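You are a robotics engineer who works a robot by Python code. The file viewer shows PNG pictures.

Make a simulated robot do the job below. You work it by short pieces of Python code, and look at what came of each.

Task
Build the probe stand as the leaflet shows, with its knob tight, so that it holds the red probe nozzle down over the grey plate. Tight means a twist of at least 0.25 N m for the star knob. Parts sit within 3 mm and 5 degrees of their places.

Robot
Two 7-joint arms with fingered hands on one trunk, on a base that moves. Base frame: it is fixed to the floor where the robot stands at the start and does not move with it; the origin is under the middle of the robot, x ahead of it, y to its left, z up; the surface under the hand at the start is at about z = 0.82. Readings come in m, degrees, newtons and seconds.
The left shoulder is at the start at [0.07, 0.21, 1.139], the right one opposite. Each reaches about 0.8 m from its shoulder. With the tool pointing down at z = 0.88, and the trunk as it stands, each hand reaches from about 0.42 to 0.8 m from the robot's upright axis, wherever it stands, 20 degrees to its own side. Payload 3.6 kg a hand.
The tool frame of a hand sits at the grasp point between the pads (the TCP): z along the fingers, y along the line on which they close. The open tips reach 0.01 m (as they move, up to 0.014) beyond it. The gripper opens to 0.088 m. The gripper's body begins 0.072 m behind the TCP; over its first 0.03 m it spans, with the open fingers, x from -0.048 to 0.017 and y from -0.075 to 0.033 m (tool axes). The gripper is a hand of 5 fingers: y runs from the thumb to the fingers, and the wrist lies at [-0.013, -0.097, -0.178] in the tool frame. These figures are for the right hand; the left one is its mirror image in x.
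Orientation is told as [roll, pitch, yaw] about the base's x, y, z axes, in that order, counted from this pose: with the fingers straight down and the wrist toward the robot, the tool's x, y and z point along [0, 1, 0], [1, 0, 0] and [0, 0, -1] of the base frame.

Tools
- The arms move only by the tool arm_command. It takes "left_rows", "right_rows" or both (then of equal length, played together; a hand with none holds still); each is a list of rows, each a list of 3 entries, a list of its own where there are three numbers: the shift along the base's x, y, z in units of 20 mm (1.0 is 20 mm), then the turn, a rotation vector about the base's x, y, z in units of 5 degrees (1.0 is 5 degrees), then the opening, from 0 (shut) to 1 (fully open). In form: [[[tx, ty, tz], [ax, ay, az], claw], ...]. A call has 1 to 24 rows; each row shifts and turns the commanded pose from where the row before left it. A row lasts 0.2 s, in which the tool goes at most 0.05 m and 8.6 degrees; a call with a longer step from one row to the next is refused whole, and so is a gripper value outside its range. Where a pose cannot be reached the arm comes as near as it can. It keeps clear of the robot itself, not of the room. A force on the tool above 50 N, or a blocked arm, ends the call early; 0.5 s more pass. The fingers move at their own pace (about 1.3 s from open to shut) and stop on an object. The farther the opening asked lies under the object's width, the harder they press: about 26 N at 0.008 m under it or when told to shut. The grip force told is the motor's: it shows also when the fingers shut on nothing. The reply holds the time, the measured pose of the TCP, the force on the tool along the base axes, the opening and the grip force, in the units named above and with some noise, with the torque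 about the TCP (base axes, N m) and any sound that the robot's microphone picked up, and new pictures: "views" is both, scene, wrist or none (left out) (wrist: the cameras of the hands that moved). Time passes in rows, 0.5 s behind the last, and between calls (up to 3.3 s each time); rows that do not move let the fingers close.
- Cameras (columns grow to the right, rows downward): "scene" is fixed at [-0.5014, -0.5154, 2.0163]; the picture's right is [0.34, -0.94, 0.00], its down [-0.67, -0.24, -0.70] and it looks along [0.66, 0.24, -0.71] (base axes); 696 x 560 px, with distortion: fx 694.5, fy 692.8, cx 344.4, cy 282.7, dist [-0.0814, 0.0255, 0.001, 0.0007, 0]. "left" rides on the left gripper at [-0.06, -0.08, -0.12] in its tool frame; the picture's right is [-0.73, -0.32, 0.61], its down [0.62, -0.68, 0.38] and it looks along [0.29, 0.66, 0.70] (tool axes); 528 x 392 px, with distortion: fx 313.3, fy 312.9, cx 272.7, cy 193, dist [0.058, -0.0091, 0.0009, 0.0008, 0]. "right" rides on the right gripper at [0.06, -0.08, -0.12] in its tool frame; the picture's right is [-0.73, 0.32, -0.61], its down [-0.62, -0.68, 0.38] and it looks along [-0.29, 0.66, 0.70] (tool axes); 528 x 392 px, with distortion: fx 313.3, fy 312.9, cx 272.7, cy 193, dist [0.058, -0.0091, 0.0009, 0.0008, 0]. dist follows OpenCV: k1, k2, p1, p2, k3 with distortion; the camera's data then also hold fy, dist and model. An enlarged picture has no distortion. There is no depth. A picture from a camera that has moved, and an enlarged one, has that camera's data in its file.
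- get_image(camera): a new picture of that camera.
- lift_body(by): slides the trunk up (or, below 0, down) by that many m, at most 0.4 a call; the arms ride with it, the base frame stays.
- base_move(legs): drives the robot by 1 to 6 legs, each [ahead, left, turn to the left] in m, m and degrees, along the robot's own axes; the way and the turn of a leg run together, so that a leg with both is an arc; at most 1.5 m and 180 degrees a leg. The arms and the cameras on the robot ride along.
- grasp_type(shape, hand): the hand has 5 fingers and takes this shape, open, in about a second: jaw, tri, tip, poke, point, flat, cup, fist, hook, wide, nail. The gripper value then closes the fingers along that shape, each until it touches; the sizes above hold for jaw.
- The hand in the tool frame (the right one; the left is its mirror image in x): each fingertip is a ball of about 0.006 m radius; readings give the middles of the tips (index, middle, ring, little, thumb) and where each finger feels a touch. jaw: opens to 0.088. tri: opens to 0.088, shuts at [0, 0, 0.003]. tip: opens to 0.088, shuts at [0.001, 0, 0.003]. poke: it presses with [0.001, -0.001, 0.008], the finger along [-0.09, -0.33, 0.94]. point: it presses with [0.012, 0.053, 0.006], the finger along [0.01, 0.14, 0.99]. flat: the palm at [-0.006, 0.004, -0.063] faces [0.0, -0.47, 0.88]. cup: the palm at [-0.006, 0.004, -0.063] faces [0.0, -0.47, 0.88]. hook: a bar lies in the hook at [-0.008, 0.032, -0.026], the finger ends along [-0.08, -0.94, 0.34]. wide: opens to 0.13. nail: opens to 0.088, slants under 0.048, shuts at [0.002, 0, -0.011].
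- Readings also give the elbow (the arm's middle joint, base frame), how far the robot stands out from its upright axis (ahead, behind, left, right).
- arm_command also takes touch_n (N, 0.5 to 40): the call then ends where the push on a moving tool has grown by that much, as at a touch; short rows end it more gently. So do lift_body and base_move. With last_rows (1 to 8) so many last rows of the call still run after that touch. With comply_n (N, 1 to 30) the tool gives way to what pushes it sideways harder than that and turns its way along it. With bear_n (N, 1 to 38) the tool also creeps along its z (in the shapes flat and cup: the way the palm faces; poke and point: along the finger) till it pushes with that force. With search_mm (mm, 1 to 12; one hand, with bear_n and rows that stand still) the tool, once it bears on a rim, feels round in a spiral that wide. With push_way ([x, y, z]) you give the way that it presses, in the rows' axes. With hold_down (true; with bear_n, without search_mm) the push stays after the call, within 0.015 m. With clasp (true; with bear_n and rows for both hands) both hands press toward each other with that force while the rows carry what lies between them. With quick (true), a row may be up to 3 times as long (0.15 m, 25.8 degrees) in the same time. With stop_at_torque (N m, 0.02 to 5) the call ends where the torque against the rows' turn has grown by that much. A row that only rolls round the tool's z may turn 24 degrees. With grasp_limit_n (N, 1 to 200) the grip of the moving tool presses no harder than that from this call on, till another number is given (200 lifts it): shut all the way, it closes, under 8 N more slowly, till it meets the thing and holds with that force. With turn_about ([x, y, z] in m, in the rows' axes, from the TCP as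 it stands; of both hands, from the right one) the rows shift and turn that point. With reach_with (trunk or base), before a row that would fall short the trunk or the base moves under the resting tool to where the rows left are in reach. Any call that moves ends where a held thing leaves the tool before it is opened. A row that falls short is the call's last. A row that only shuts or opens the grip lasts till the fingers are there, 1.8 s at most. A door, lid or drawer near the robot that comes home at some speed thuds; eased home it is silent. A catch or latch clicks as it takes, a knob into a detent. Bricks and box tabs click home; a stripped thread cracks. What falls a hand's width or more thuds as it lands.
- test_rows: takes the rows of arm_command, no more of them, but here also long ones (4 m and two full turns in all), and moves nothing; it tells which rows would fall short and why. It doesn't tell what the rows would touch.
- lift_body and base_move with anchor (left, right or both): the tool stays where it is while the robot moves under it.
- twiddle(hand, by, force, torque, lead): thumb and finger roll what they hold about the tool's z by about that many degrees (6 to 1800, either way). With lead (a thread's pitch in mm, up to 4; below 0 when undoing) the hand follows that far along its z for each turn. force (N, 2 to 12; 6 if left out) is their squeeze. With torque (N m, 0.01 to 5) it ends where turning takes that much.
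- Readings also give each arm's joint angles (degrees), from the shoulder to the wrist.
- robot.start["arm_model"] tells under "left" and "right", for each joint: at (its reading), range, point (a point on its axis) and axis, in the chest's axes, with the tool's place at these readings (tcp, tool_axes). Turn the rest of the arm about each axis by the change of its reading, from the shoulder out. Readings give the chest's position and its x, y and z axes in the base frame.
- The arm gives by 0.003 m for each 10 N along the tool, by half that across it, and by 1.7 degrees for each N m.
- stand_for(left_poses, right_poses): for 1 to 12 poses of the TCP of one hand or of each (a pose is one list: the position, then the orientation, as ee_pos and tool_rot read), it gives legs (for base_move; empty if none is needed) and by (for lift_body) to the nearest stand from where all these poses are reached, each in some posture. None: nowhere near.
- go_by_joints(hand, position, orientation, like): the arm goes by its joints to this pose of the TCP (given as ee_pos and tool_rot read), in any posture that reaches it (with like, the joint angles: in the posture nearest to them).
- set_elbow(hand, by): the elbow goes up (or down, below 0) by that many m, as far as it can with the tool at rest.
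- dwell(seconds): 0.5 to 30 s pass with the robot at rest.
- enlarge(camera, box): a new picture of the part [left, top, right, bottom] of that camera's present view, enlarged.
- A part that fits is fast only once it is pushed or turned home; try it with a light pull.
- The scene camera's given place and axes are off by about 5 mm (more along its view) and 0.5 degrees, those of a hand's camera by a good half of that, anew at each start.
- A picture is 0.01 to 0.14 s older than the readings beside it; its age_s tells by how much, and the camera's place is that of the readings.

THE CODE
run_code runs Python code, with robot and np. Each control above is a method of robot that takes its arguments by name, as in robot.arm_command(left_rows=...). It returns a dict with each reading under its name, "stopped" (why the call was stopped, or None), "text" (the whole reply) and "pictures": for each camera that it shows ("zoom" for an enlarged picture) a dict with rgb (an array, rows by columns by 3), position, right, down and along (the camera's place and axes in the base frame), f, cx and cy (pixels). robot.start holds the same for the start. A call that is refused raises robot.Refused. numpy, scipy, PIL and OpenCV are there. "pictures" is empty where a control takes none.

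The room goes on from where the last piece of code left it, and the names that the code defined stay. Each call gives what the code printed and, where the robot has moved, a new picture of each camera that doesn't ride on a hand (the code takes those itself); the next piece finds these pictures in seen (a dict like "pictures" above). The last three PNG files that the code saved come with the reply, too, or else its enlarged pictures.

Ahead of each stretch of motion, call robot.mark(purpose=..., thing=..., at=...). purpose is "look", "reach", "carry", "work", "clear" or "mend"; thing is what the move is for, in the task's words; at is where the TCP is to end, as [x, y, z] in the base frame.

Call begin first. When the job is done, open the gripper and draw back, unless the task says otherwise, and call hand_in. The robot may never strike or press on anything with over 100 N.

Request:
begin()

```text
The code runs in /workdir/runs/start0.
clock: 0.0
left_ee_pos: [0.5245, 0.2231, 1.1561]
left_tool_rot: [0.0, 0.1, 0.0]
left_force: [0.4, 0.1, 0.0]
left_torque: [-0.02, -0.03, 0.01]
left_opening: 0.0875
left_grasp_force: 0.0
left_shape: jaw
left_fingertips: [[-0.0049, 0.0484, 0.0022], [0.0084, 0.0508, 0.0026], [0.0234, 0.0501, 0.0005], [0.036, 0.0479, -0.016], [0.0011, -0.0497, 0.0007]]
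left_joint angles: [125.6, 54.7, -98.5, 106.2, 86.4, -80.9, 51.8]
left_elbow: [0.2363, 0.442, 1.2533]
right_ee_pos: [0.4939, -0.2116, 1.1396]
right_tool_rot: [-0.1, 0.0, 0.1]
right_force: [0.1, -0.5, 0.3]
right_torque: [-0.03, 0.02, -0.01]
right_opening: 0.0875
right_grasp_force: 0.1
right_shape: jaw
right_fingertips: [[0.0057, 0.049, 0.0019], [-0.0088, 0.0501, 0.0023], [-0.0231, 0.0505, 0.0002], [-0.0364, 0.048, -0.0164], [-0.0001, -0.0509, 0.0016]]
right_joint angles: [127.6, 57.1, -100.3, 114.9, 86.0, -80.9, 58.1]
right_elbow: [0.2268, -0.4537, 1.2531]
trunk travel left (down, up): [-0.675, 0.265]
robot x, y, heading: [-0.0022, -0.0005, -0.2]
stands out: [0.588, 0.267, 0.513, 0.521]
chest position: [0.0027, -0.0002, 1.1395]
chest axes: [[1.0, 0.0, -0.0026], [0.0, 1.0, 0.0], [0.0026, 0.0, 1.0]]
at 0 s; pictures: scene
```

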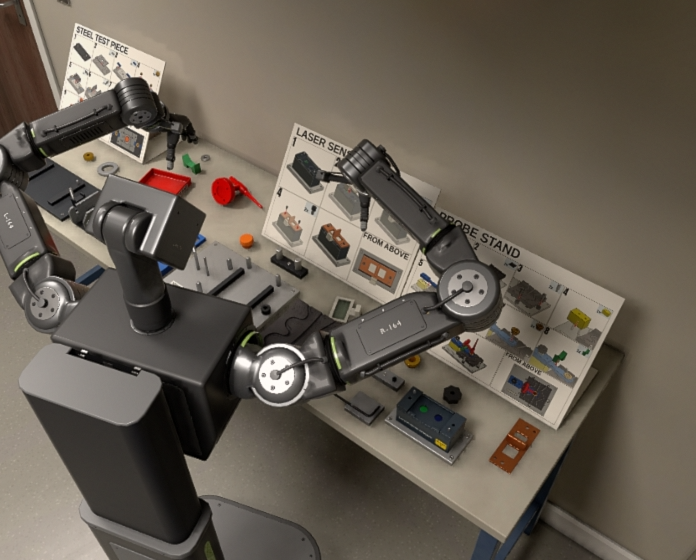

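```python
from PIL import Image
import cv2, json
def save(p,name):
    Image.fromarray(p['rgb']).save(name)
print(robot.start.keys())
print(robot.start['arm_model'])
r=robot.enlarge(camera='scene',box=[410,195,640,440]); save(r['pictures']['zoom'],'z1.png')
print(r['text'])
r=robot.get_image(camera='left'); save(r['pictures']['left'],'l.png')
r=robot.get_image(camera='right'); save(r['pictures']['right'],'r.png')
print(r['text'])
print({k:v for k,v in r['pictures']['right'].items() if k!='rgb'})
```

```text
dict_keys(['stopped', 'text', 'clock', 'left_ee_pos', 'left_tool_rot', 'left_force', 'left_torque', 'left_opening', 'left_grasp_force', 'left_shape', 'left_fingertips', 'left_joint angles', 'left_elbow', 'right_ee_pos', 'right_tool_rot', 'right_force', 'right_torque', 'right_opening', 'right_grasp_force', 'right_shape', 'right_fingertips', 'right_joint angles', 'right_elbow', 'trunk travel left (down, up)', 'robot x, y, heading', 'stands out', 'chest position', 'chest axes', 'pictures', 'arm_model'])
{'left': {'at': [125.61, 54.74, -98.49, 106.2, 86.44, -80.93, 51.8], 'range': [[-66.0, 170.0], [-23.0, 147.0], [-147.0, 147.0], [2.0, 144.0], [-164.0, 164.0], [-81.0, 81.0], [-172.0, 172.0]], 'point': [[0.0671, 0.1424, 0.0003], [0.0671, 0.2103, 0.0003], [0.1102, 0.2854, 0.0314], [0.2324, 0.4441, 0.1141], [0.3057, 0.39, 0.1491], [0.4209, 0.2363, 0.1974], [0.4541, 0.2363, 0.1536]], 'axis': [[0.0, -1.0, 0.0], [-0.5844, 0.0, 0.8115], [-0.4685, -0.8165, -0.3374], [0.4801, 0.0853, -0.8731], [-0.5815, 0.7761, -0.2439], [-0.6257, -0.6183, -0.4756], [-0.6051, -0.0001, 0.7962]], 'slides': [False, False, False, False, False, False, False], 'tcp': [0.5185, 0.2237, 0.02], 'tool_axes': [[0.0, 1.0, 0.0001], [1.0, 0.0, 0.0041], [0.0041, 0.0001, -1.0]]}, 'right': {'at': [127.57, 57.14, -100.33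, 114.87, 86.03, -80.94, 58.05], 'range': [[-66.0, 170.0], [-23.0, 147.0], [-147.0, 147.0], [2.0, 144.0], [-164.0, 164.0], [-81.0, 81.0], [-172.0, 172.0]], 'point': [[0.0671, -0.1424, 0.0003], [0.0671, -0.2103, 0.0003], [0.1066, -0.2876, 0.0309], [0.221, -0.4524, 0.1127], [0.2894, -0.39, 0.1437], [0.3908, -0.2242, 0.1814], [0.4241, -0.2242, 0.1376]], 'axis': [[0.0, -1.0, 0.0], [0.6118, 0.0, -0.791], [0.4292, -0.84, 0.3319], [-0.4828, 0.0973, 0.8703], [0.5121, 0.8376, 0.1904], [0.6753, -0.5296, 0.5133], [0.6048, -0.0006, -0.7963]], 'slides': [False, False, False, False, False, False, False], 'tcp': [0.4883, -0.2117, 0.004], 'tool_axes': [[0.0008, 1.0, -0.0002], [1.0, -0.0008, 0.0038], [0.0038, -0.0002, -1.0]]}}
2.25 times; it has an f, cx and cy of its own
taken
{'position': array([ 0.4134, -0.1519,  1.2619]), 'right': array([ 0.3224, -0.726 ,  0.6074]), 'down': array([-0.683 , -0.6228, -0.3818]), 'along': array([ 0.6554, -0.2917, -0.6966]), 'f': 313.3, 'cx': 272.7, 'cy': 193.0, 'fy': 312.9, 'dist': array([ 0.058 , -0.0091,  0.0009,  0.0008,  0.    ]), 'model': 'radial', 'age_s': 0.022}
at 0 s; pictures: z1.png, l.png, r.png
```

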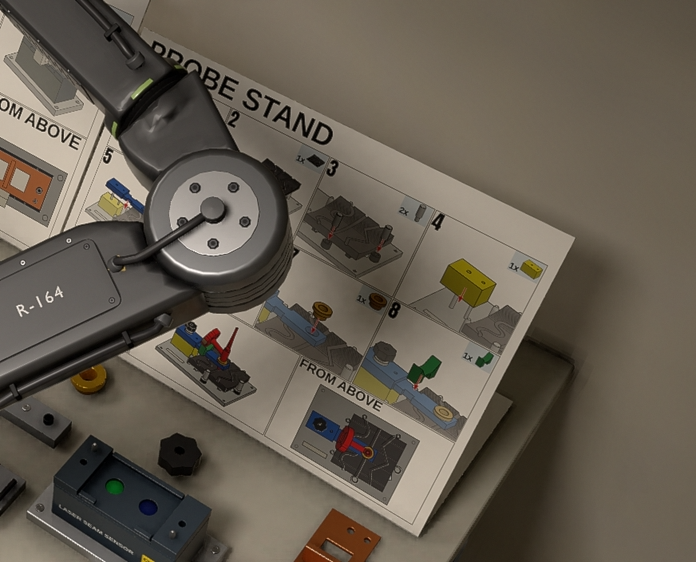

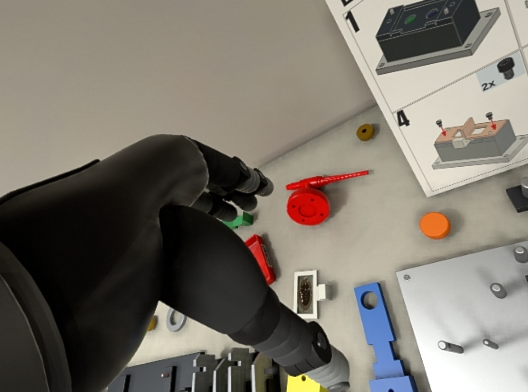

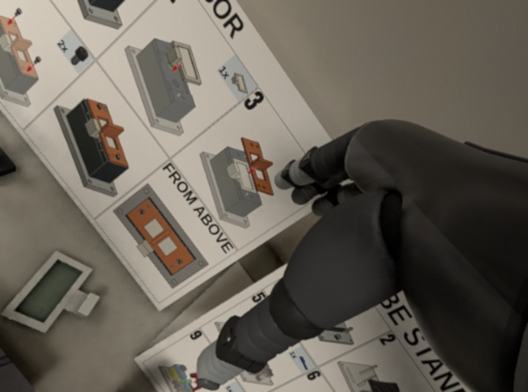

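```python
def zoom(cam,box,name):
    r=robot.enlarge(camera=cam,box=box); p=r['pictures']['zoom']; save(p,name); return p
zoom('scene',[490,250,606,344],'z1.png')
zoom('scene',[480,320,596,420],'z2.png')
zoom('scene',[410,290,526,390],'z3.png')
```

```text
at 0 s; pictures: z1.png, z2.png, z3.png
```

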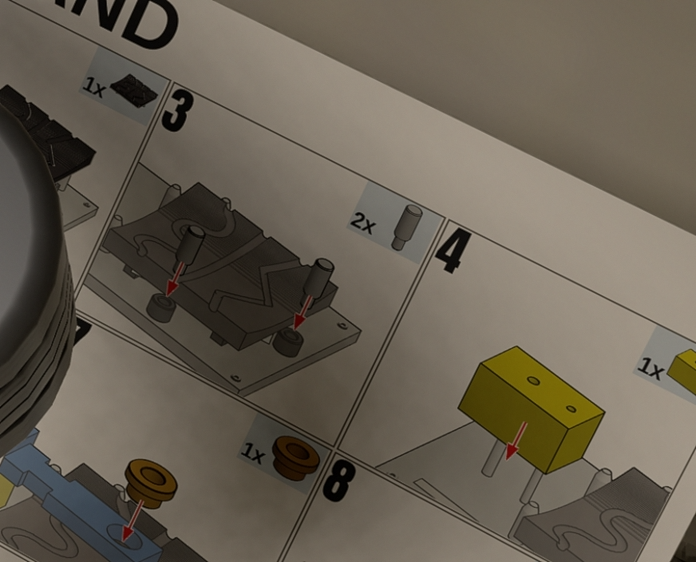

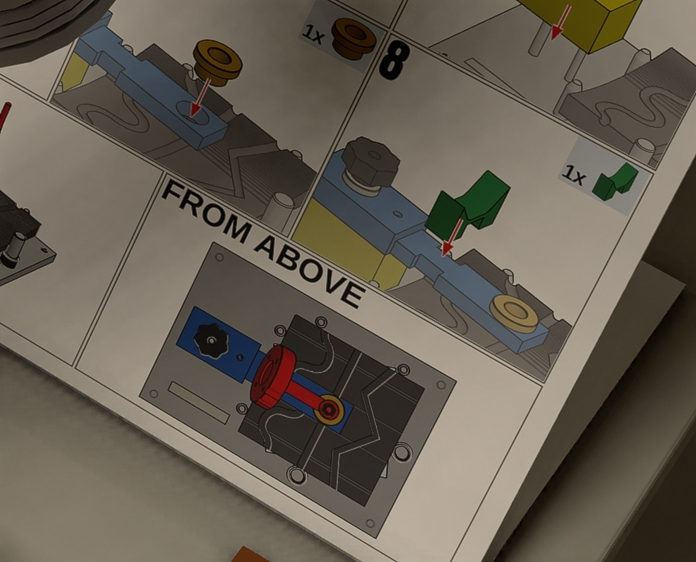

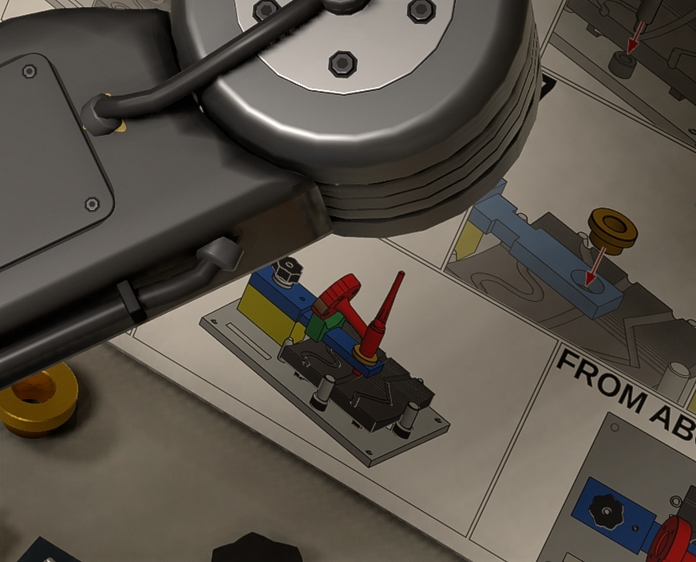

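```python
zoom('scene',[140,130,320,275],'z1.png')
zoom('scene',[170,230,370,390],'z2.png')
zoom('scene',[330,330,550,500],'z3.png')
```

```text
at 0 s; pictures: z1.png, z2.png, z3.png
```

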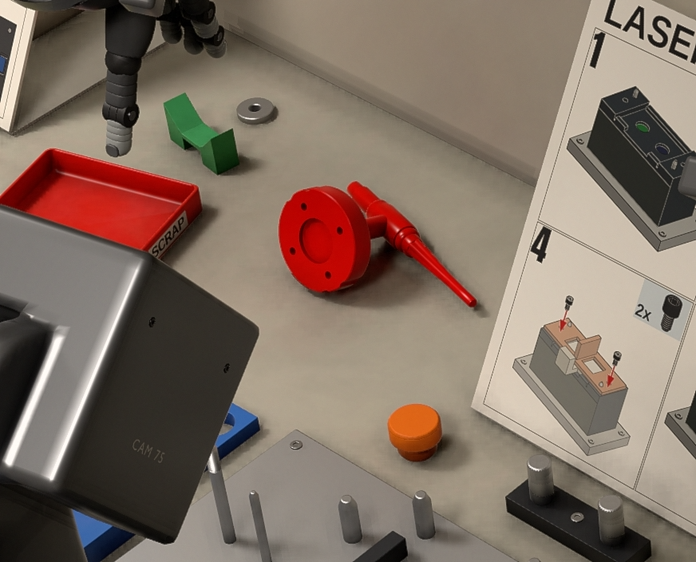

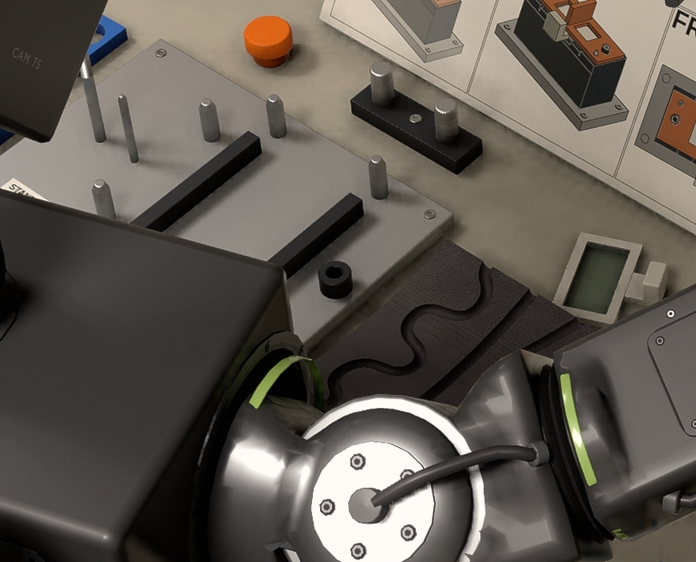

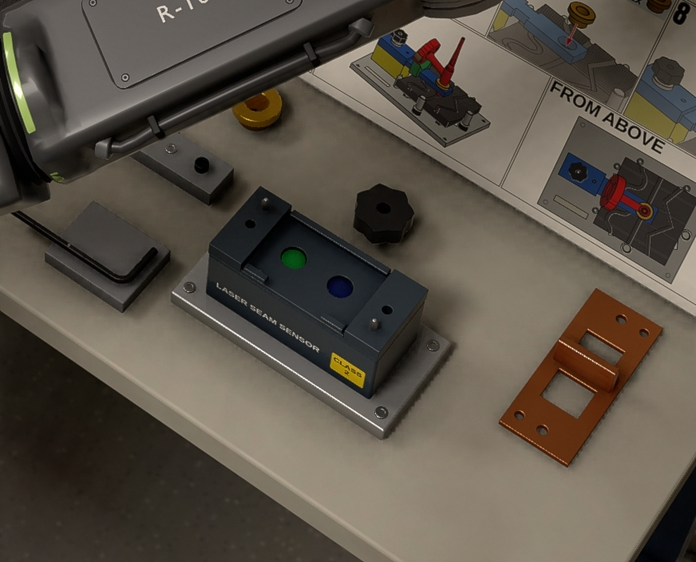

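```python
zoom('right',[130,260,400,392],'z1.png')
zoom('left',[240,110,528,392],'z2.png')
zoom('scene',[20,100,220,260],'z3.png')
def ray(p,u,v):
    fy=p.get('fy',p['f'])
    if 'dist' in p and p['dist'] is not None and np.any(p['dist']):
        K=np.array([[p['f'],0,p['cx']],[0,fy,p['cy']],[0,0,1.]])
        x,y=cv2.undistortPoints(np.array([[[u,v]]],float),K,np.array(p['dist'],float))[0,0]
    else:
        x=(u-p['cx'])/p['f']; y=(v-p['cy'])/fy
    d=np.array(p['right'])*x+np.array(p['down'])*y+np.array(p['along'])
    return np.array(p['position'],float),d/np.linalg.norm(d)
def onz(p,u,v,z):
    o,d=ray(p,u,v); return o+d*(z-o[2])/d[2]
def proj(p,P):
    P=np.atleast_2d(np.array(P,float))-np.array(p['position'])
    R=np.array([p['right'],p['down'],p['along']],float)
    c=P@np.linalg.inv(R)
    x=c[:,0]/c[:,2]; y=c[:,1]/c[:,2]
    if 'dist' in p and p['dist'] is not None:
        k1,k2,p1,p2,k3=p['dist']; r2=x*x+y*y; f=1+k1*r2+k2*r2*r2+k3*r2**3
        x,y=x*f+2*p1*x*y+p2*(r2+2*x*x), y*f+p1*(r2+2*y*y)+2*p2*x*y
    return np.c_[p['f']*x+p['cx'],p.get('fy',p['f'])*y+p['cy']]
S=robot.start['pictures']['scene']
print({k:v for k,v in S.items() if k!='rgb'})
for n,(u,v,z) in dict(knob=(452,394,.835),bush=(412,361,.83),green=(192,165,.83),washer=(206,158,.82),probe=(226,192,.84),orange=(247,241,.83),pins=(290,258,.85),basec1=(216,241,.83),basec2=(300,292,.83),tableR=(502,537,.82),tableRb=(622,355,.82),tableL=(30,218,.82),lf1=(560,430,.82),lf1t=(625,297,1.05),lf2=(262,240,.82), tf=(310,404,.82)).items():
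    print(n,onz(S,u,v,z).round(3))
```

```text
{'position': array([-0.5014, -0.5154,  2.0163]), 'right': array([ 0.3391, -0.9408,  0.    ]), 'down': array([-0.6706, -0.2417, -0.7014]), 'along': array([ 0.6598,  0.2378, -0.7128]), 'f': 694.5, 'cx': 344.4, 'cy': 282.7, 'fy': 692.8, 'dist': array([-0.0814,  0.0255,  0.001 ,  0.0007,  0.    ]), 'model': 'radial', 'age_s': 0.05}
knob [ 0.363 -0.44   0.835]
bush [ 0.423 -0.338  0.83 ]
green [0.899 0.459 0.83 ]
washer [0.956 0.445 0.82 ]
probe [0.806 0.301 0.84 ]
orange [0.653 0.165 0.83 ]
pins [0.613 0.028 0.85 ]
basec1 [0.627 0.24  0.83 ]
basec2 [ 0.532 -0.031  0.83 ]
tableR [ 0.099 -0.599  0.82 ]
tableRb [ 0.603 -0.772  0.82 ]
tableL [0.549 0.771 0.82 ]
lf1 [ 0.361 -0.667  0.82 ]
lf1t [ 0.541 -0.717  1.05 ]
lf2 [0.68  0.136 0.82 ]
tf [ 0.25  -0.169  0.82 ]
at 0 s; pictures: z1.png, z2.png, z3.png
```

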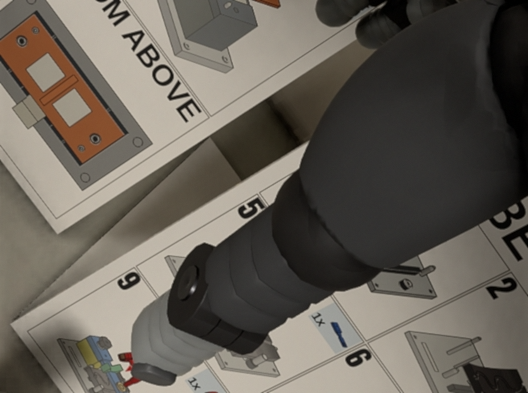

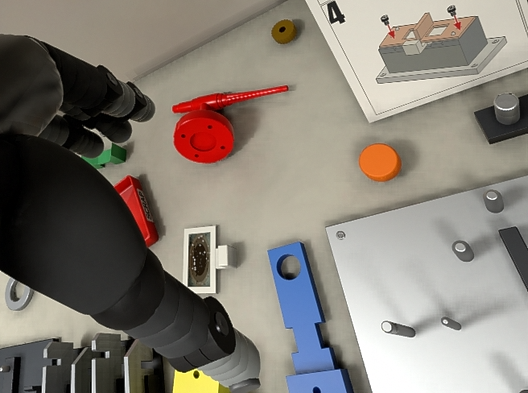

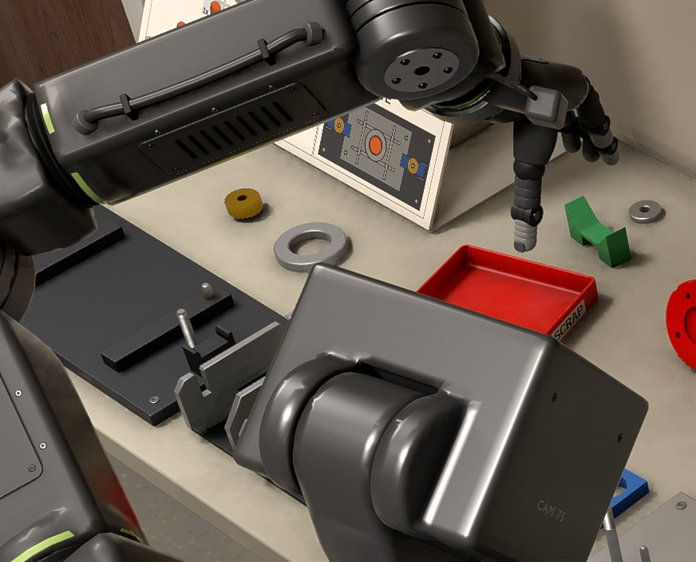

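```python
import pickle
DB={}
def zc(cam,u,v,k=6,name=None,key=None):
    W,H=(696,560) if cam=='scene' else (528,392)
    w,h=W/k,H/k
    l=min(max(u-w/2,0),W-w); t=min(max(v-h/2,0),H-h)
    r=robot.enlarge(camera=cam,box=[int(round(l)),int(round(t)),int(round(l+w)),int(round(t+h))]); p=r['pictures']['zoom']
    if name: save(p,name)
    if key: DB[key]=p
    return p
def bright(a,g=0.7,hi=None):
    a=a.astype(float); hi=hi or np.percentile(a,99.5)
    return (255*np.clip(a/hi,0,1)**g).astype(np.uint8)
DB['S0']=S
DB['L0']=robot.get_image(camera='left')['pictures']['left']
DB['R0']=robot.get_image(camera='right')['pictures']['right']
zc('scene',215,180,key='s0_probe',name='z1.png')
zc('scene',275,258,key='s0_pins')
zc('scene',215,270,key='s0_baseL')
zc('scene',290,310,key='s0_baseR')
zc('scene',430,380,key='s0_knob')
zc('left',330,190,k=3,key='l0_probe',name='z2.png')
zc('left',370,330,k=3,key='l0_arm',name='z3.png')
zc('left',470,320,k=3,key='l0_base')
print({k:v for k,v in DB['l0_base'].items() if k!='rgb'})
```

```text
{'position': array([0.4443, 0.1639, 1.277 ]), 'right': array([-0.3242, -0.7253, -0.6074]), 'down': array([-0.6808,  0.6246, -0.3826]), 'along': array([ 0.6569,  0.2895, -0.6963]), 'f': 962.6, 'cx': -233.3, 'cy': -183.6, 'age_s': 0.043}
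at 0 s; pictures: z1.png, z2.png, z3.png
```

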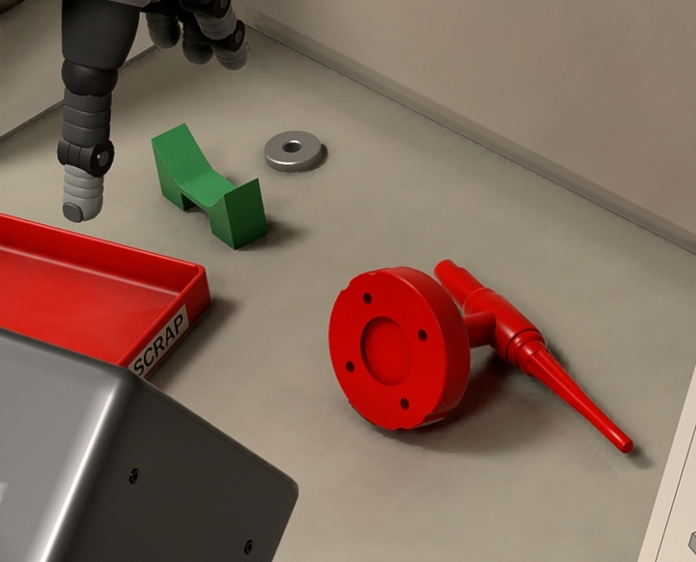

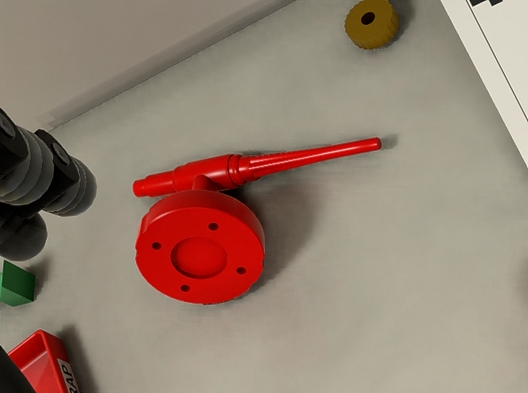

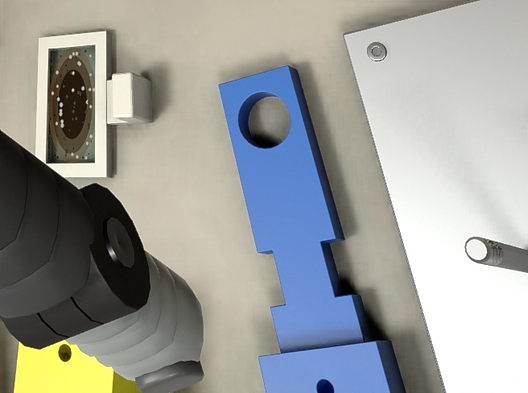

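```python
for i,(u,v) in enumerate([(530,388),(465,352),(570,350)]):
    p=zc('scene',u,v,k=8)
    Image.fromarray(bright(p['rgb'],0.8)).resize((1044,840),Image.LANCZOS).save(f'z{i+1}.png')
```

```text
at 0 s; pictures: z1.png, z2.png, z3.png
```

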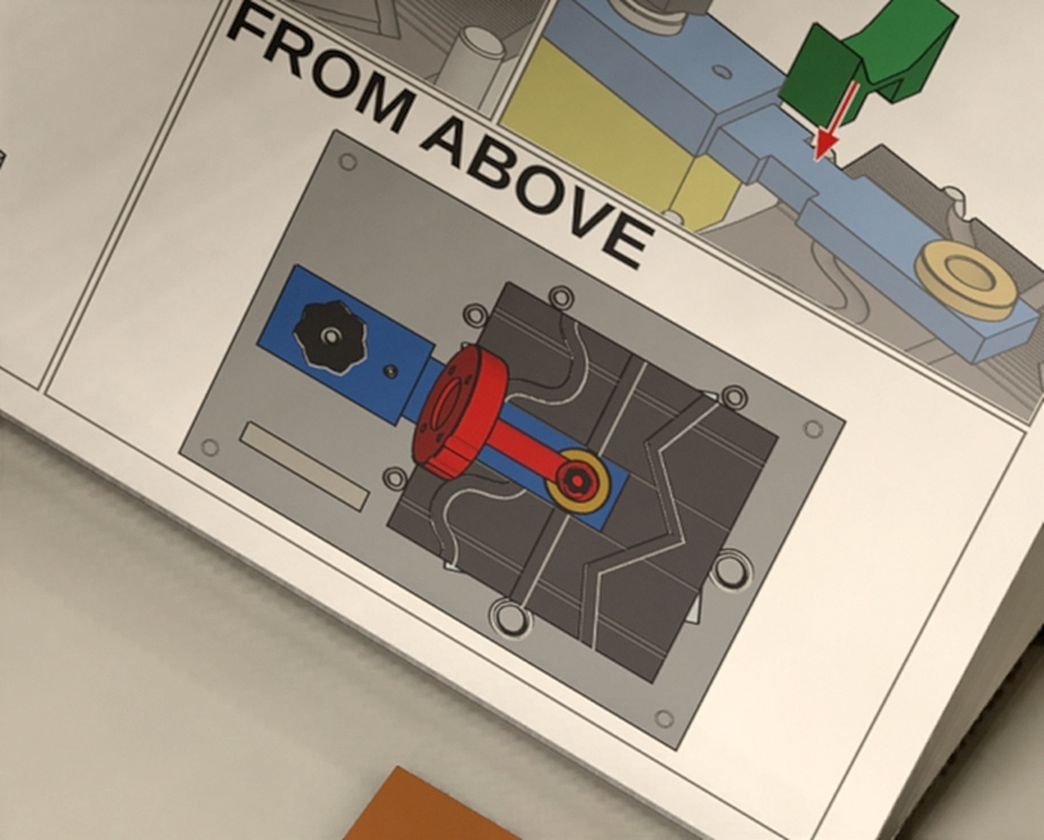

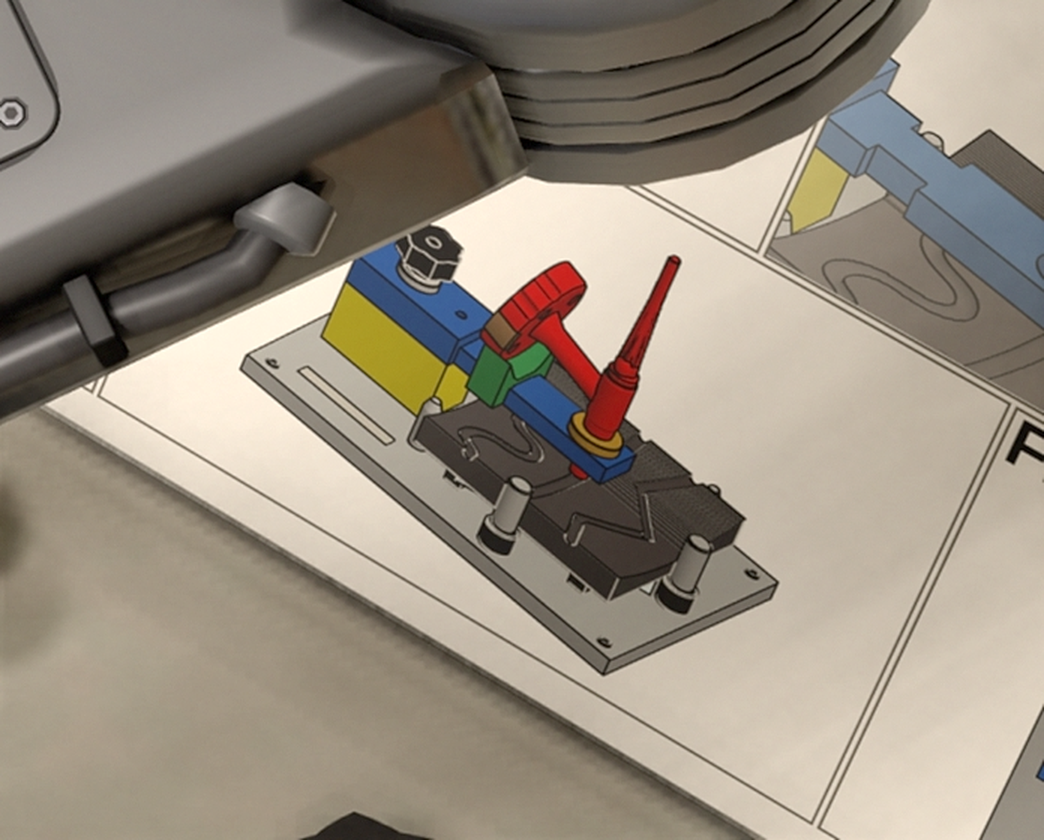

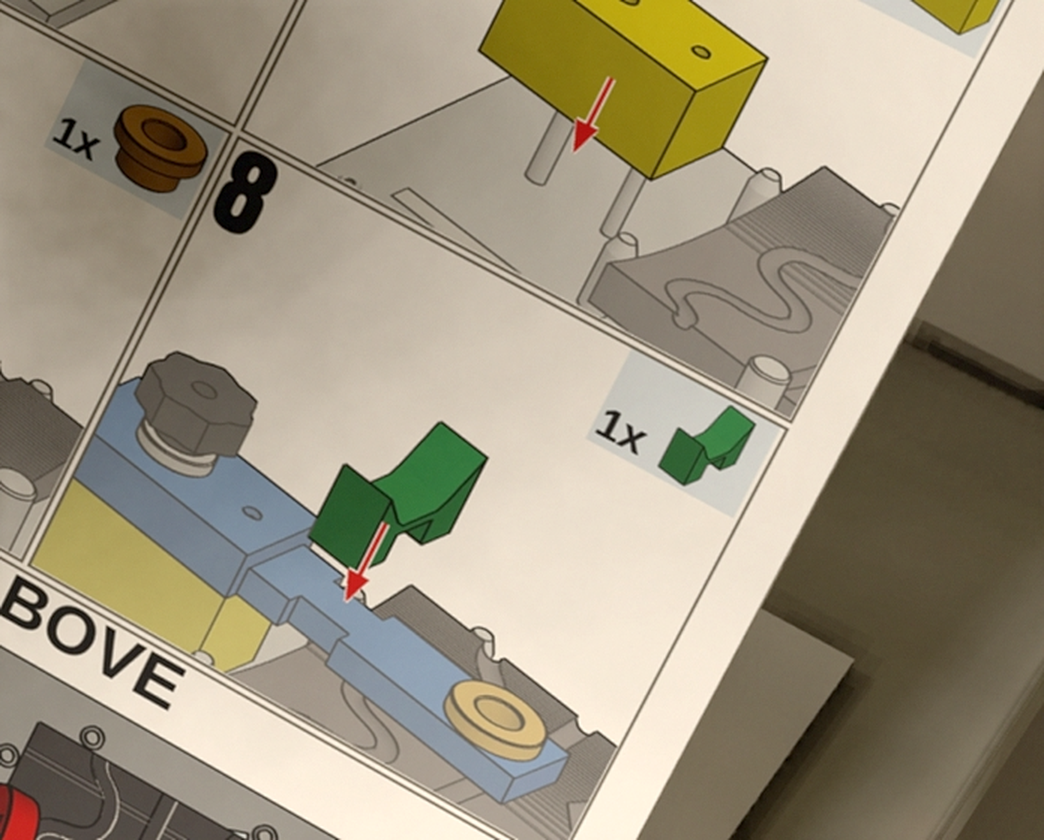

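```python
from scipy.spatial.transform import Rotation as Rot
from scipy.optimize import least_squares
np.set_printoptions(precision=4,suppress=True,linewidth=160)
AM=robot.start['arm_model']
R0=np.array([[0,1,0],[1,0,0],[0,0,-1.]]).T   # columns tool x,y,z
def rpy2R(rpy): return Rot.from_euler('xyz',rpy,degrees=True).as_matrix()@R0
def R2rpy(R): return Rot.from_matrix(R@R0.T).as_euler('xyz',degrees=True)
def fk(hand,q,allp=False):
    m=AM[hand]; R=np.eye(3); t=np.zeros(3); pts=[]
    for i in range(7):
        p=np.array(m['point'][i]); a=np.array(m['axis'][i]); a=a/np.linalg.norm(a)
        pts.append(R@p+t)
        Ri=Rot.from_rotvec(a*np.radians(q[i]-m['at'][i])).as_matrix()
        t=R@(p-Ri@p)+t; R=R@Ri
    P=R@np.array(m['tcp'])+t; RR=R@np.array(m['tool_axes']).T
    return (P,RR,np.array(pts)) if allp else (P,RR)
def tri(obs):
    A=np.zeros((3,3)); b=np.zeros(3); rs=[]
    for p,u,v in obs:
        o,d=ray(p,u,v); M=np.eye(3)-np.outer(d,d); A+=M; b+=M@o; rs.append((o,M))
    X=np.linalg.solve(A,b)
    return X,[round(1000*np.linalg.norm(M@(X-o)),1) for o,M in rs]
# corners
print('laser leaflet bottom-left',tri([(S,262,235),(DB['L0'],428,196)]))
print('base corner screw',tri([(DB['l0_arm'],377,51),(S,216.3,245.2)]))
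print('probe tail',tri([(DB['l0_probe'],379,143),(DB['s0_probe'],628,447)]))
print('probe nozzle',tri([(DB['l0_probe'],135,188),(DB['s0_probe'],441,266)]))
print('flange ctr',tri([(DB['l0_probe'],199,257),(DB['s0_probe'],386,351)]))
print('laser leaflet bottom-right',onz(DB['R0'],160,309,.82),'probe leaflet bl',onz(DB['R0'],135,357,.82))
print('laser leaflet panel 1 digit',tri([(S,294,143),(DB['L0'],352,20)]))
print('digit 4',tri([(S,279.5,193),(DB['L0'],401,119)]))
for z in (1.0,1.05,1.1): print(z,onz(S,295,123,z),onz(S,625,297,z))
for n in 'left','right':
    P,R,pts=fk(n,AM[n]['at'],True); print(pts)
```

```text
laser leaflet bottom-left (array([0.6648, 0.1336, 0.8443]), [np.float64(7.5), np.float64(7.5)])
base corner screw (array([0.5833, 0.2192, 0.8568]), [np.float64(5.7), np.float64(5.7)])
probe tail (array([0.7543, 0.1745, 0.8518]), [np.float64(8.7), np.float64(8.7)])
probe nozzle (array([0.8286, 0.3019, 0.8676]), [np.float64(8.3), np.float64(8.3)])
flange ctr (array([0.7332, 0.2775, 0.8973]), [np.float64(6.9), np.float64(6.9)])
laser leaflet bottom-right [ 0.5359 -0.2618  0.82  ] probe leaflet bl [ 0.4777 -0.2663  0.82  ]
laser leaflet panel 1 digit (array([0.7904, 0.0814, 1.0514]), [np.float64(6.9), np.float64(6.9)])
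digit 4 (array([0.7228, 0.1017, 0.9422]), [np.float64(7.8), np.float64(7.8)])
1.0 [0.9596 0.1516 1.    ] [ 0.5949 -0.7277  1.    ]
1.05 [0.8877 0.1188 1.05  ] [ 0.5409 -0.7173  1.05  ]
1.1 [0.8158 0.086  1.1   ] [ 0.487  -0.7068  1.1   ]
[[0.0671 0.1424 0.0003]
 [0.0671 0.2103 0.0003]
 [0.1102 0.2854 0.0314]
 [0.2324 0.4441 0.1141]
 [0.3057 0.39   0.1491]
 [0.4209 0.2363 0.1974]
 [0.4541 0.2363 0.1536]]
[[ 0.0671 -0.1424  0.0003]
 [ 0.0671 -0.2103  0.0003]
 [ 0.1066 -0.2876  0.0309]
 [ 0.221  -0.4524  0.1127]
 [ 0.2894 -0.39    0.1437]
 [ 0.3908 -0.2242  0.1814]
 [ 0.4241 -0.2242  0.1376]]
at 0 s; pictures: none, as the robot has not moved
```

```python
def rodr(a,t):
    K=np.array([[0,-a[2],a[1]],[a[2],0,-a[0]],[-a[1],a[0],0]])
    return np.eye(3)+np.sin(t)*K+(1-np.cos(t))*K@K
MM={h:dict(p=np.array(AM[h]['point']),a=np.array([np.array(a)/np.linalg.norm(a) for a in AM[h]['axis']]),at=np.array(AM[h]['at']),rg=np.array(AM[h]['range']),tcp=np.array(AM[h]['tcp']),ta=np.array(AM[h]['tool_axes']).T) for h in ('left','right')}
def fkj(hand,q):
    m=MM[hand]; R=np.eye(3); t=np.zeros(3); pts=np.zeros((7,3)); ax=np.zeros((7,3))
    for i in range(7):
        p=m['p'][i]; pts[i]=R@p+t; ax[i]=R@m['a'][i]
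        Ri=rodr(m['a'][i],np.radians(q[i]-m['at'][i])); t=R@(p-Ri@p)+t; R=R@Ri
    P=R@m['tcp']+t
    J=np.vstack([np.cross(ax,P-pts).T,ax.T])
    return P,R@m['ta'],J,pts
def ik(hand,P,R,q0,it=60,marg=3):
    m=MM[hand]; q=np.array(q0,float); lo=m['rg'][:,0]+marg; hi=m['rg'][:,1]-marg; q=np.clip(q,lo,hi)
    W=np.array([1,1,1,.25,.25,.25])
    for k in range(it):
        p,r,J,_=fkj(hand,q)
        e=np.r_[P-p,Rot.from_matrix(R@r.T).as_rotvec()]*W
        if np.linalg.norm(e)<2e-4: break
        Jw=J*W[:,None]; free=np.ones(7,bool)
        for _ in range(3):
            Jf=Jw*free; dq=np.degrees(Jf.T@np.linalg.solve(Jf@Jf.T+4e-4*np.eye(6),e))
            bad=((q<=lo+1e-6)&(dq<0))|((q>=hi-1e-6)&(dq>0))
            if not bad.any(): break
            free&=~bad
        s=np.abs(dq).max(); dq*=min(1,20/max(s,1e-9)); q=np.clip(q+dq,lo,hi)
    return q,np.linalg.norm(e)
import time; t0=time.time()
for z in (0.87-1.14,0.97-1.14):
  print('z',z+1.14)
  for x in (0.4,0.5,0.6,0.7,0.78):
    row=[]
    for y in (0.2,0.1,0,-0.1,-0.2,-0.35,-0.5):
        q,e=ik('right',np.array([x,y,z]),rpy2R([0,0,20]),AM['right']['at'],it=100)
        ok=[]
        for sg in (1,-1):
            qq=q.copy()
            for yaw in range(20,20+sg*170,sg*10):
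                qq,e=ik('right',np.array([x,y,z]),rpy2R([0,0,yaw]),qq,it=25)
                if e<1e-3: ok.append(yaw)
                elif abs(yaw-20)>70: break
        row.append(f'{min(ok)}..{max(ok)}' if ok else '-')
    print(x,[f'{r:>10}' for r in row])
print(time.time()-t0)
```

```text
z 0.87
0.4 ['   10..150', '  -30..170', '  -80..180', '  -70..180', '  -70..180', '  -40..130', '   -60..80']
0.5 ['    0..110', '  -40..140', '  -80..140', '  -90..150', '  -90..140', '  -80..110', '   -90..70']
0.6 ['    20..60', '   -30..90', '  -60..110', '  -70..110', '  -80..100', '   -90..80', '  -100..40']
0.7 ['         -', '         -', '   -20..50', '   -50..50', '   -60..50', '   -70..30', '         -']
0.78 ['         -', '         -', '         -', '         -', '         -', '         -', '         -']
z 0.97
0.4 ['    0..150', '  -40..160', '  -90..160', ' -100..170', '  -80..150', ' -100..100', '  -140..80']
0.5 ['    0..120', '  -40..130', '  -70..130', '  -80..130', '  -70..120', '  -50..100', '   -60..60']
0.6 ['    20..60', '   -30..90', '  -60..100', '  -70..100', '  -70..100', '   -80..70', '   -90..40']
0.7 ['         -', '         -', '   -30..50', '   -50..60', '   -60..60', '   -70..30', '  -40..-20']
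0.78 ['         -', '         -', '         -', '         -', '         -', '         -', '         -']
21.58905291557312
at 0 s; pictures: none, as the robot has not moved
```

```python
TH=-19.0
def Rz(d): return Rot.from_euler('z',d,degrees=True).as_matrix()
RT=Rz(TH)
def T2B(p): return RT@np.array(p,float)
def B2T(p): return np.array(p,float)@RT
ST=dict(robot.start)
def upd(r):
    ST.update({k:v for k,v in r.items() if k not in('pictures',)}); return r
def leg_to(a,l,hd):
    x,y,h=ST['robot x, y, heading']; g=T2B([a,l,0]); d=g-np.array([x,y,0]); th=(hd+TH)-h
    t=np.radians(th); s=np.sinc(t/2/np.pi)
    v=Rz(-h-th/2)@d/s
    return [float(v[0]),float(v[1]),float(th)]
lg=leg_to(-0.13,0.20,0); print(lg)
robot.mark(purpose='reach',thing='grey plate',at=[0.42,-0.12,0.9])
r=upd(robot.base_move(legs=[lg])); print(r['text'])
DB['L1']=robot.get_image(camera='left')['pictures']['left']; save(DB['L1'],'l.png')
DB['R1']=robot.get_image(camera='right')['pictures']['right']; save(DB['R1'],'r.png')
```

```text
[-0.093924158672249, 0.22039405450367575, -18.8]
clock: 2.2
left_ee_pos: [0.5134, 0.2752, 1.1557]
left_tool_rot: [-0.1, 0.1, -18.9]
left_force: [-0.3, 0.2, -0.7]
left_torque: [-0.01, -0.02, 0.04]
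left_opening: 0.0875
left_grasp_force: 0.0
left_shape: jaw
left_fingertips: [[-0.0049, 0.0484, 0.0022], [0.0084, 0.0508, 0.0026], [0.0234, 0.0501, 0.0005], [0.036, 0.0479, -0.016], [0.0011, -0.0497, 0.0007]]
left_joint angles: [125.6, 54.8, -98.5, 106.2, 86.5, -81.0, 51.8]
left_elbow: [0.3102, 0.5748, 1.2502]
right_ee_pos: [0.343, -0.1272, 1.142]
right_tool_rot: [-0.1, 0.1, -19.0]
right_force: [0.3, -0.5, 0.7]
right_torque: [-0.02, 0.01, -0.01]
right_opening: 0.0875
right_grasp_force: 0.0
right_shape: jaw
right_fingertips: [[0.0057, 0.049, 0.0019], [-0.0088, 0.0501, 0.0023], [-0.0231, 0.0505, 0.0002], [-0.0364, 0.048, -0.0164], [-0.0001, -0.0509, 0.0016]]
right_joint angles: [127.6, 57.1, -100.3, 114.8, 86.1, -81.0, 58.0]
right_elbow: [0.0098, -0.2681, 1.25]
trunk travel left (down, up): [-0.675, 0.265]
robot x, y, heading: [-0.0571, 0.2331, -18.9]
stands out: [0.588, 0.267, 0.514, 0.52]
chest position: [-0.0536, 0.2323, 1.1388]
chest axes: [[0.9461, -0.3239, -0.0021], [0.3239, 0.9461, -0.0007], [0.0022, 0.0, 1.0]]
at 2 s; pictures: scene, l.png, r.png
```

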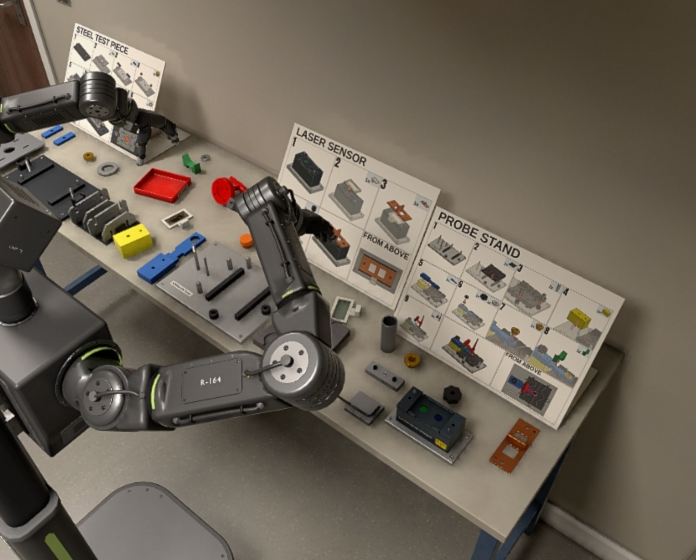

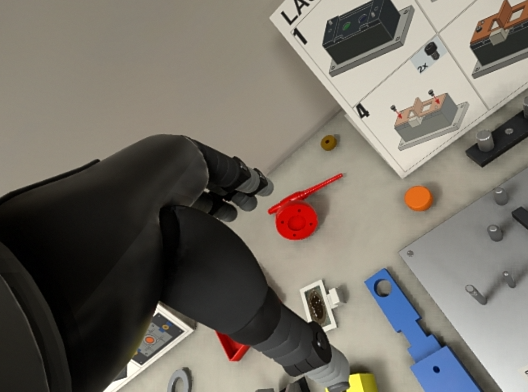

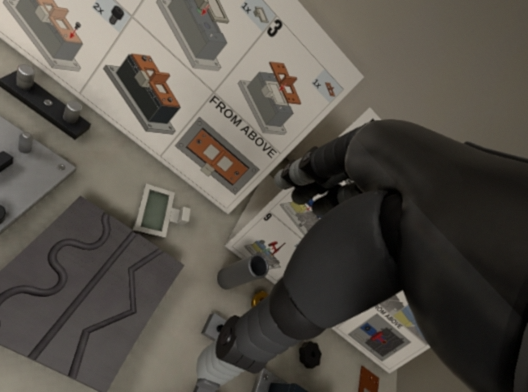

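```python
DB['S1']=seen['scene']
for i,(u,v) in enumerate([(470,258),(452,300),(425,330)]):
    p=zc('scene',u,v,k=7)
    Image.fromarray(bright(p['rgb'],0.8)).resize((1044,840),Image.LANCZOS).save(f'z{i+1}.png')
```

```text
at 2 s; pictures: z1.png, z2.png, z3.png
```

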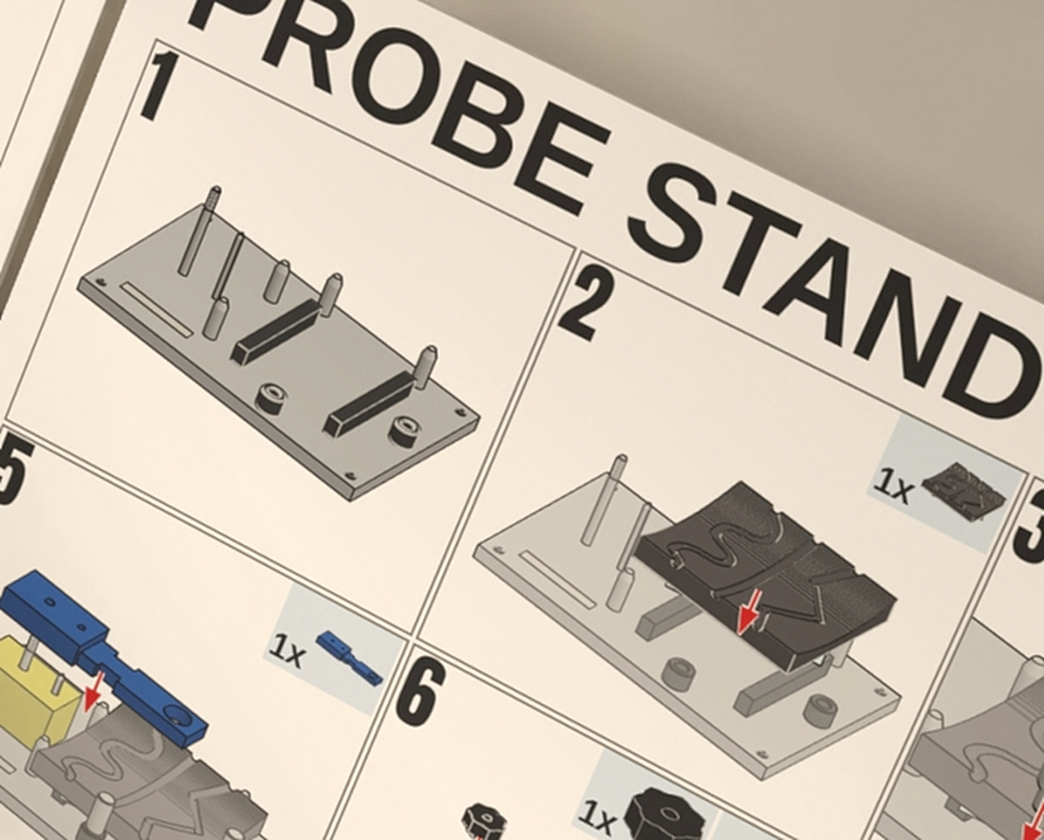

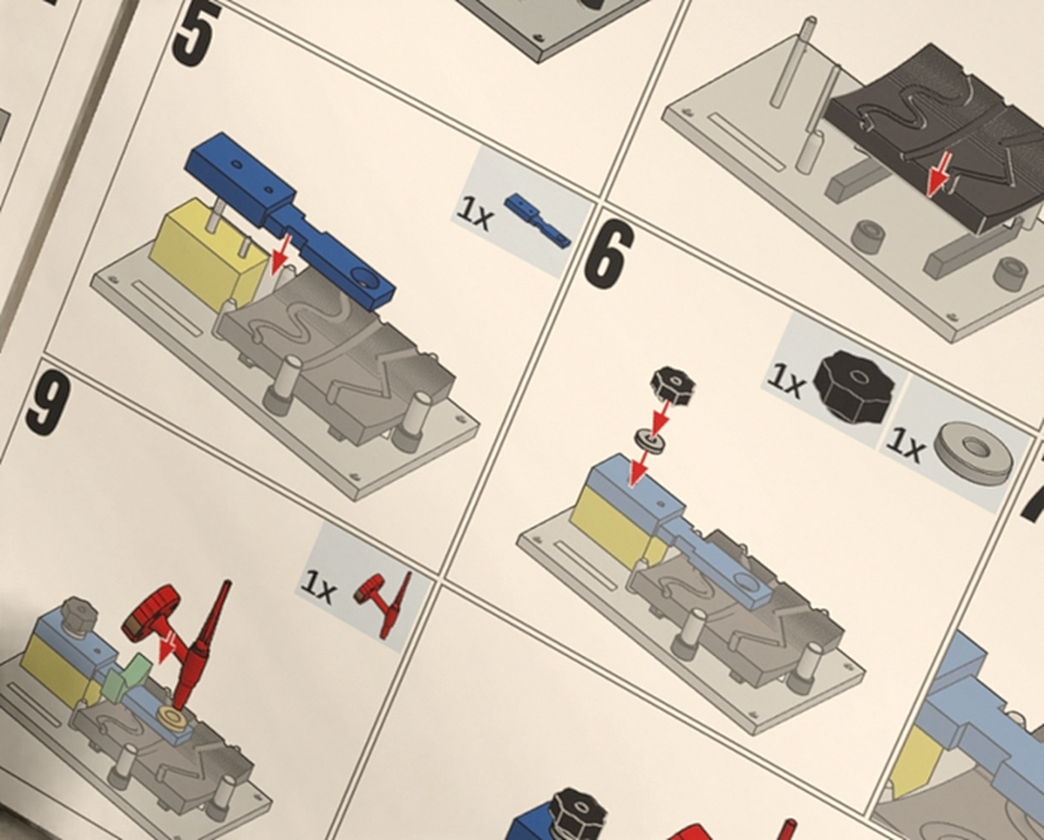

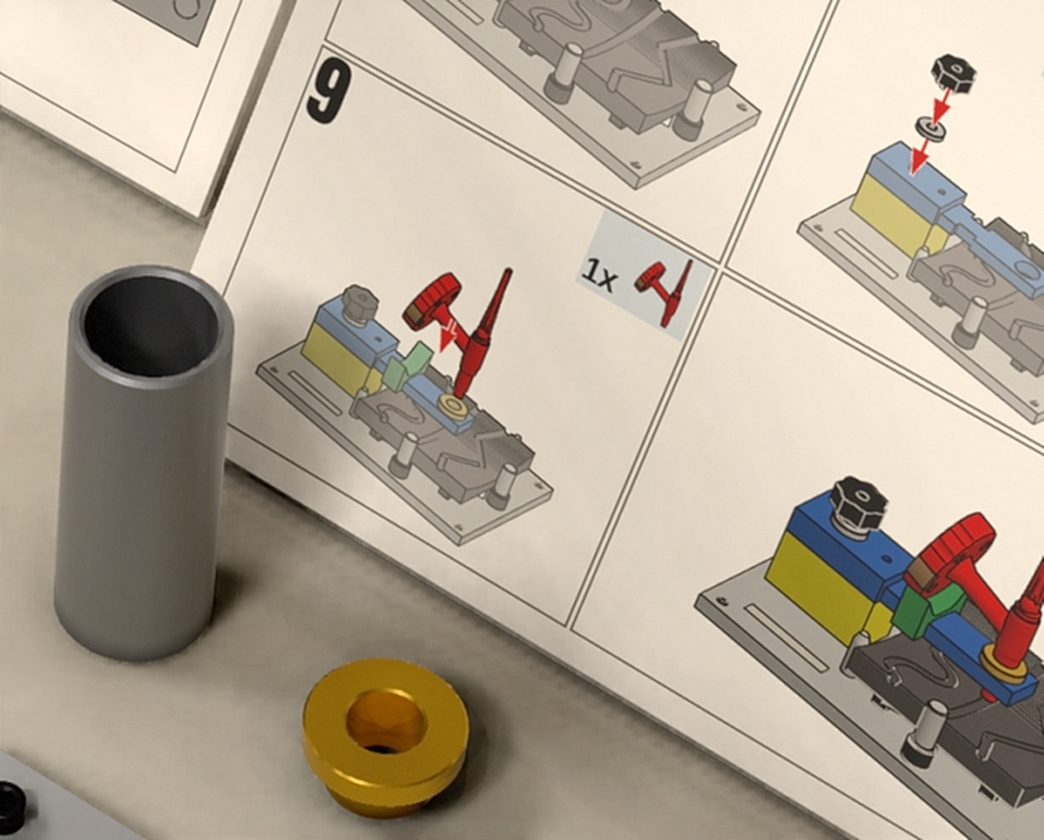

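```python
zc('scene',150,250,key='s1_block',name='z1.png')
zc('scene',220,295,k=5,key='s1_base',name='z2.png')
zc('scene',385,335,k=5,key='s1_tube',name='z3.png')
```

```text
at 2 s; pictures: z1.png, z2.png, z3.png
```

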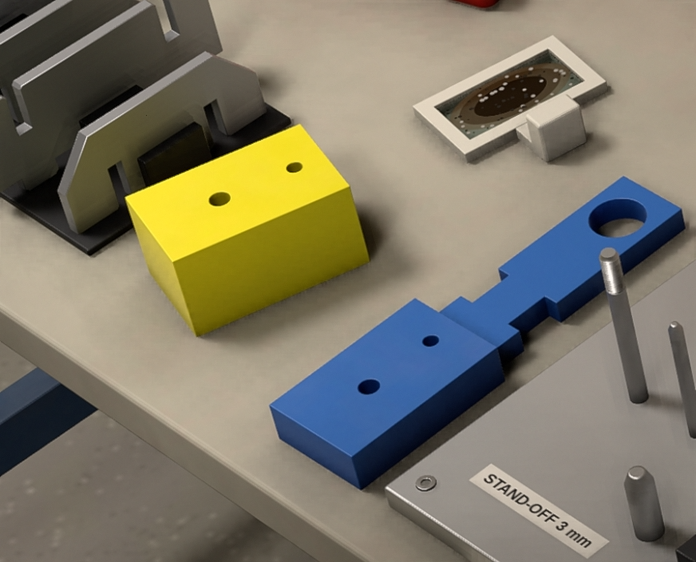

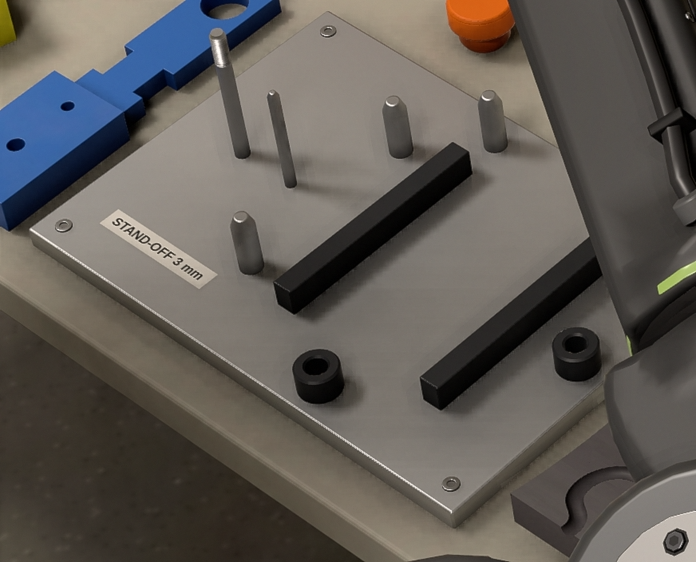

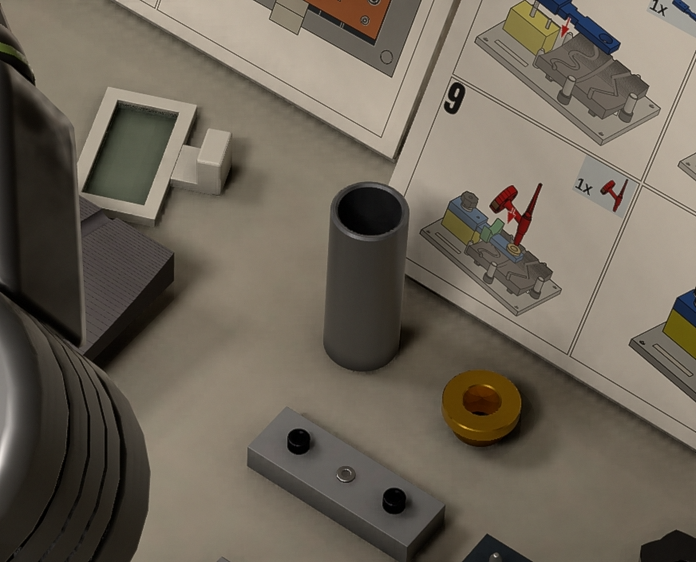

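```python
def zc2(cam,u,v,k,key,name=None,g=None,sc=2):
    p=zc(cam,u,v,k=k,key=key)
    if name:
        a=p['rgb'] if g is None else bright(p['rgb'],g)
        Image.fromarray(a).resize((a.shape[1]*sc,a.shape[0]*sc),Image.LANCZOS).save(name)
    return p
def U(key,u,v,sc=2):  # coordinates in a picture shown at scale sc
    return (DB[key],(u+0.5)/sc-0.5,(v+0.5)/sc-0.5)
zc2('right',100,294,2,'r1_plate','z1.png',0.7)
zc2('right',70,140,3,'r1_pins','z2.png',0.7)
zc2('left',440,290,2.2,'l1_base','z3.png')
```

```text
at 2 s; pictures: z1.png, z2.png, z3.png
```

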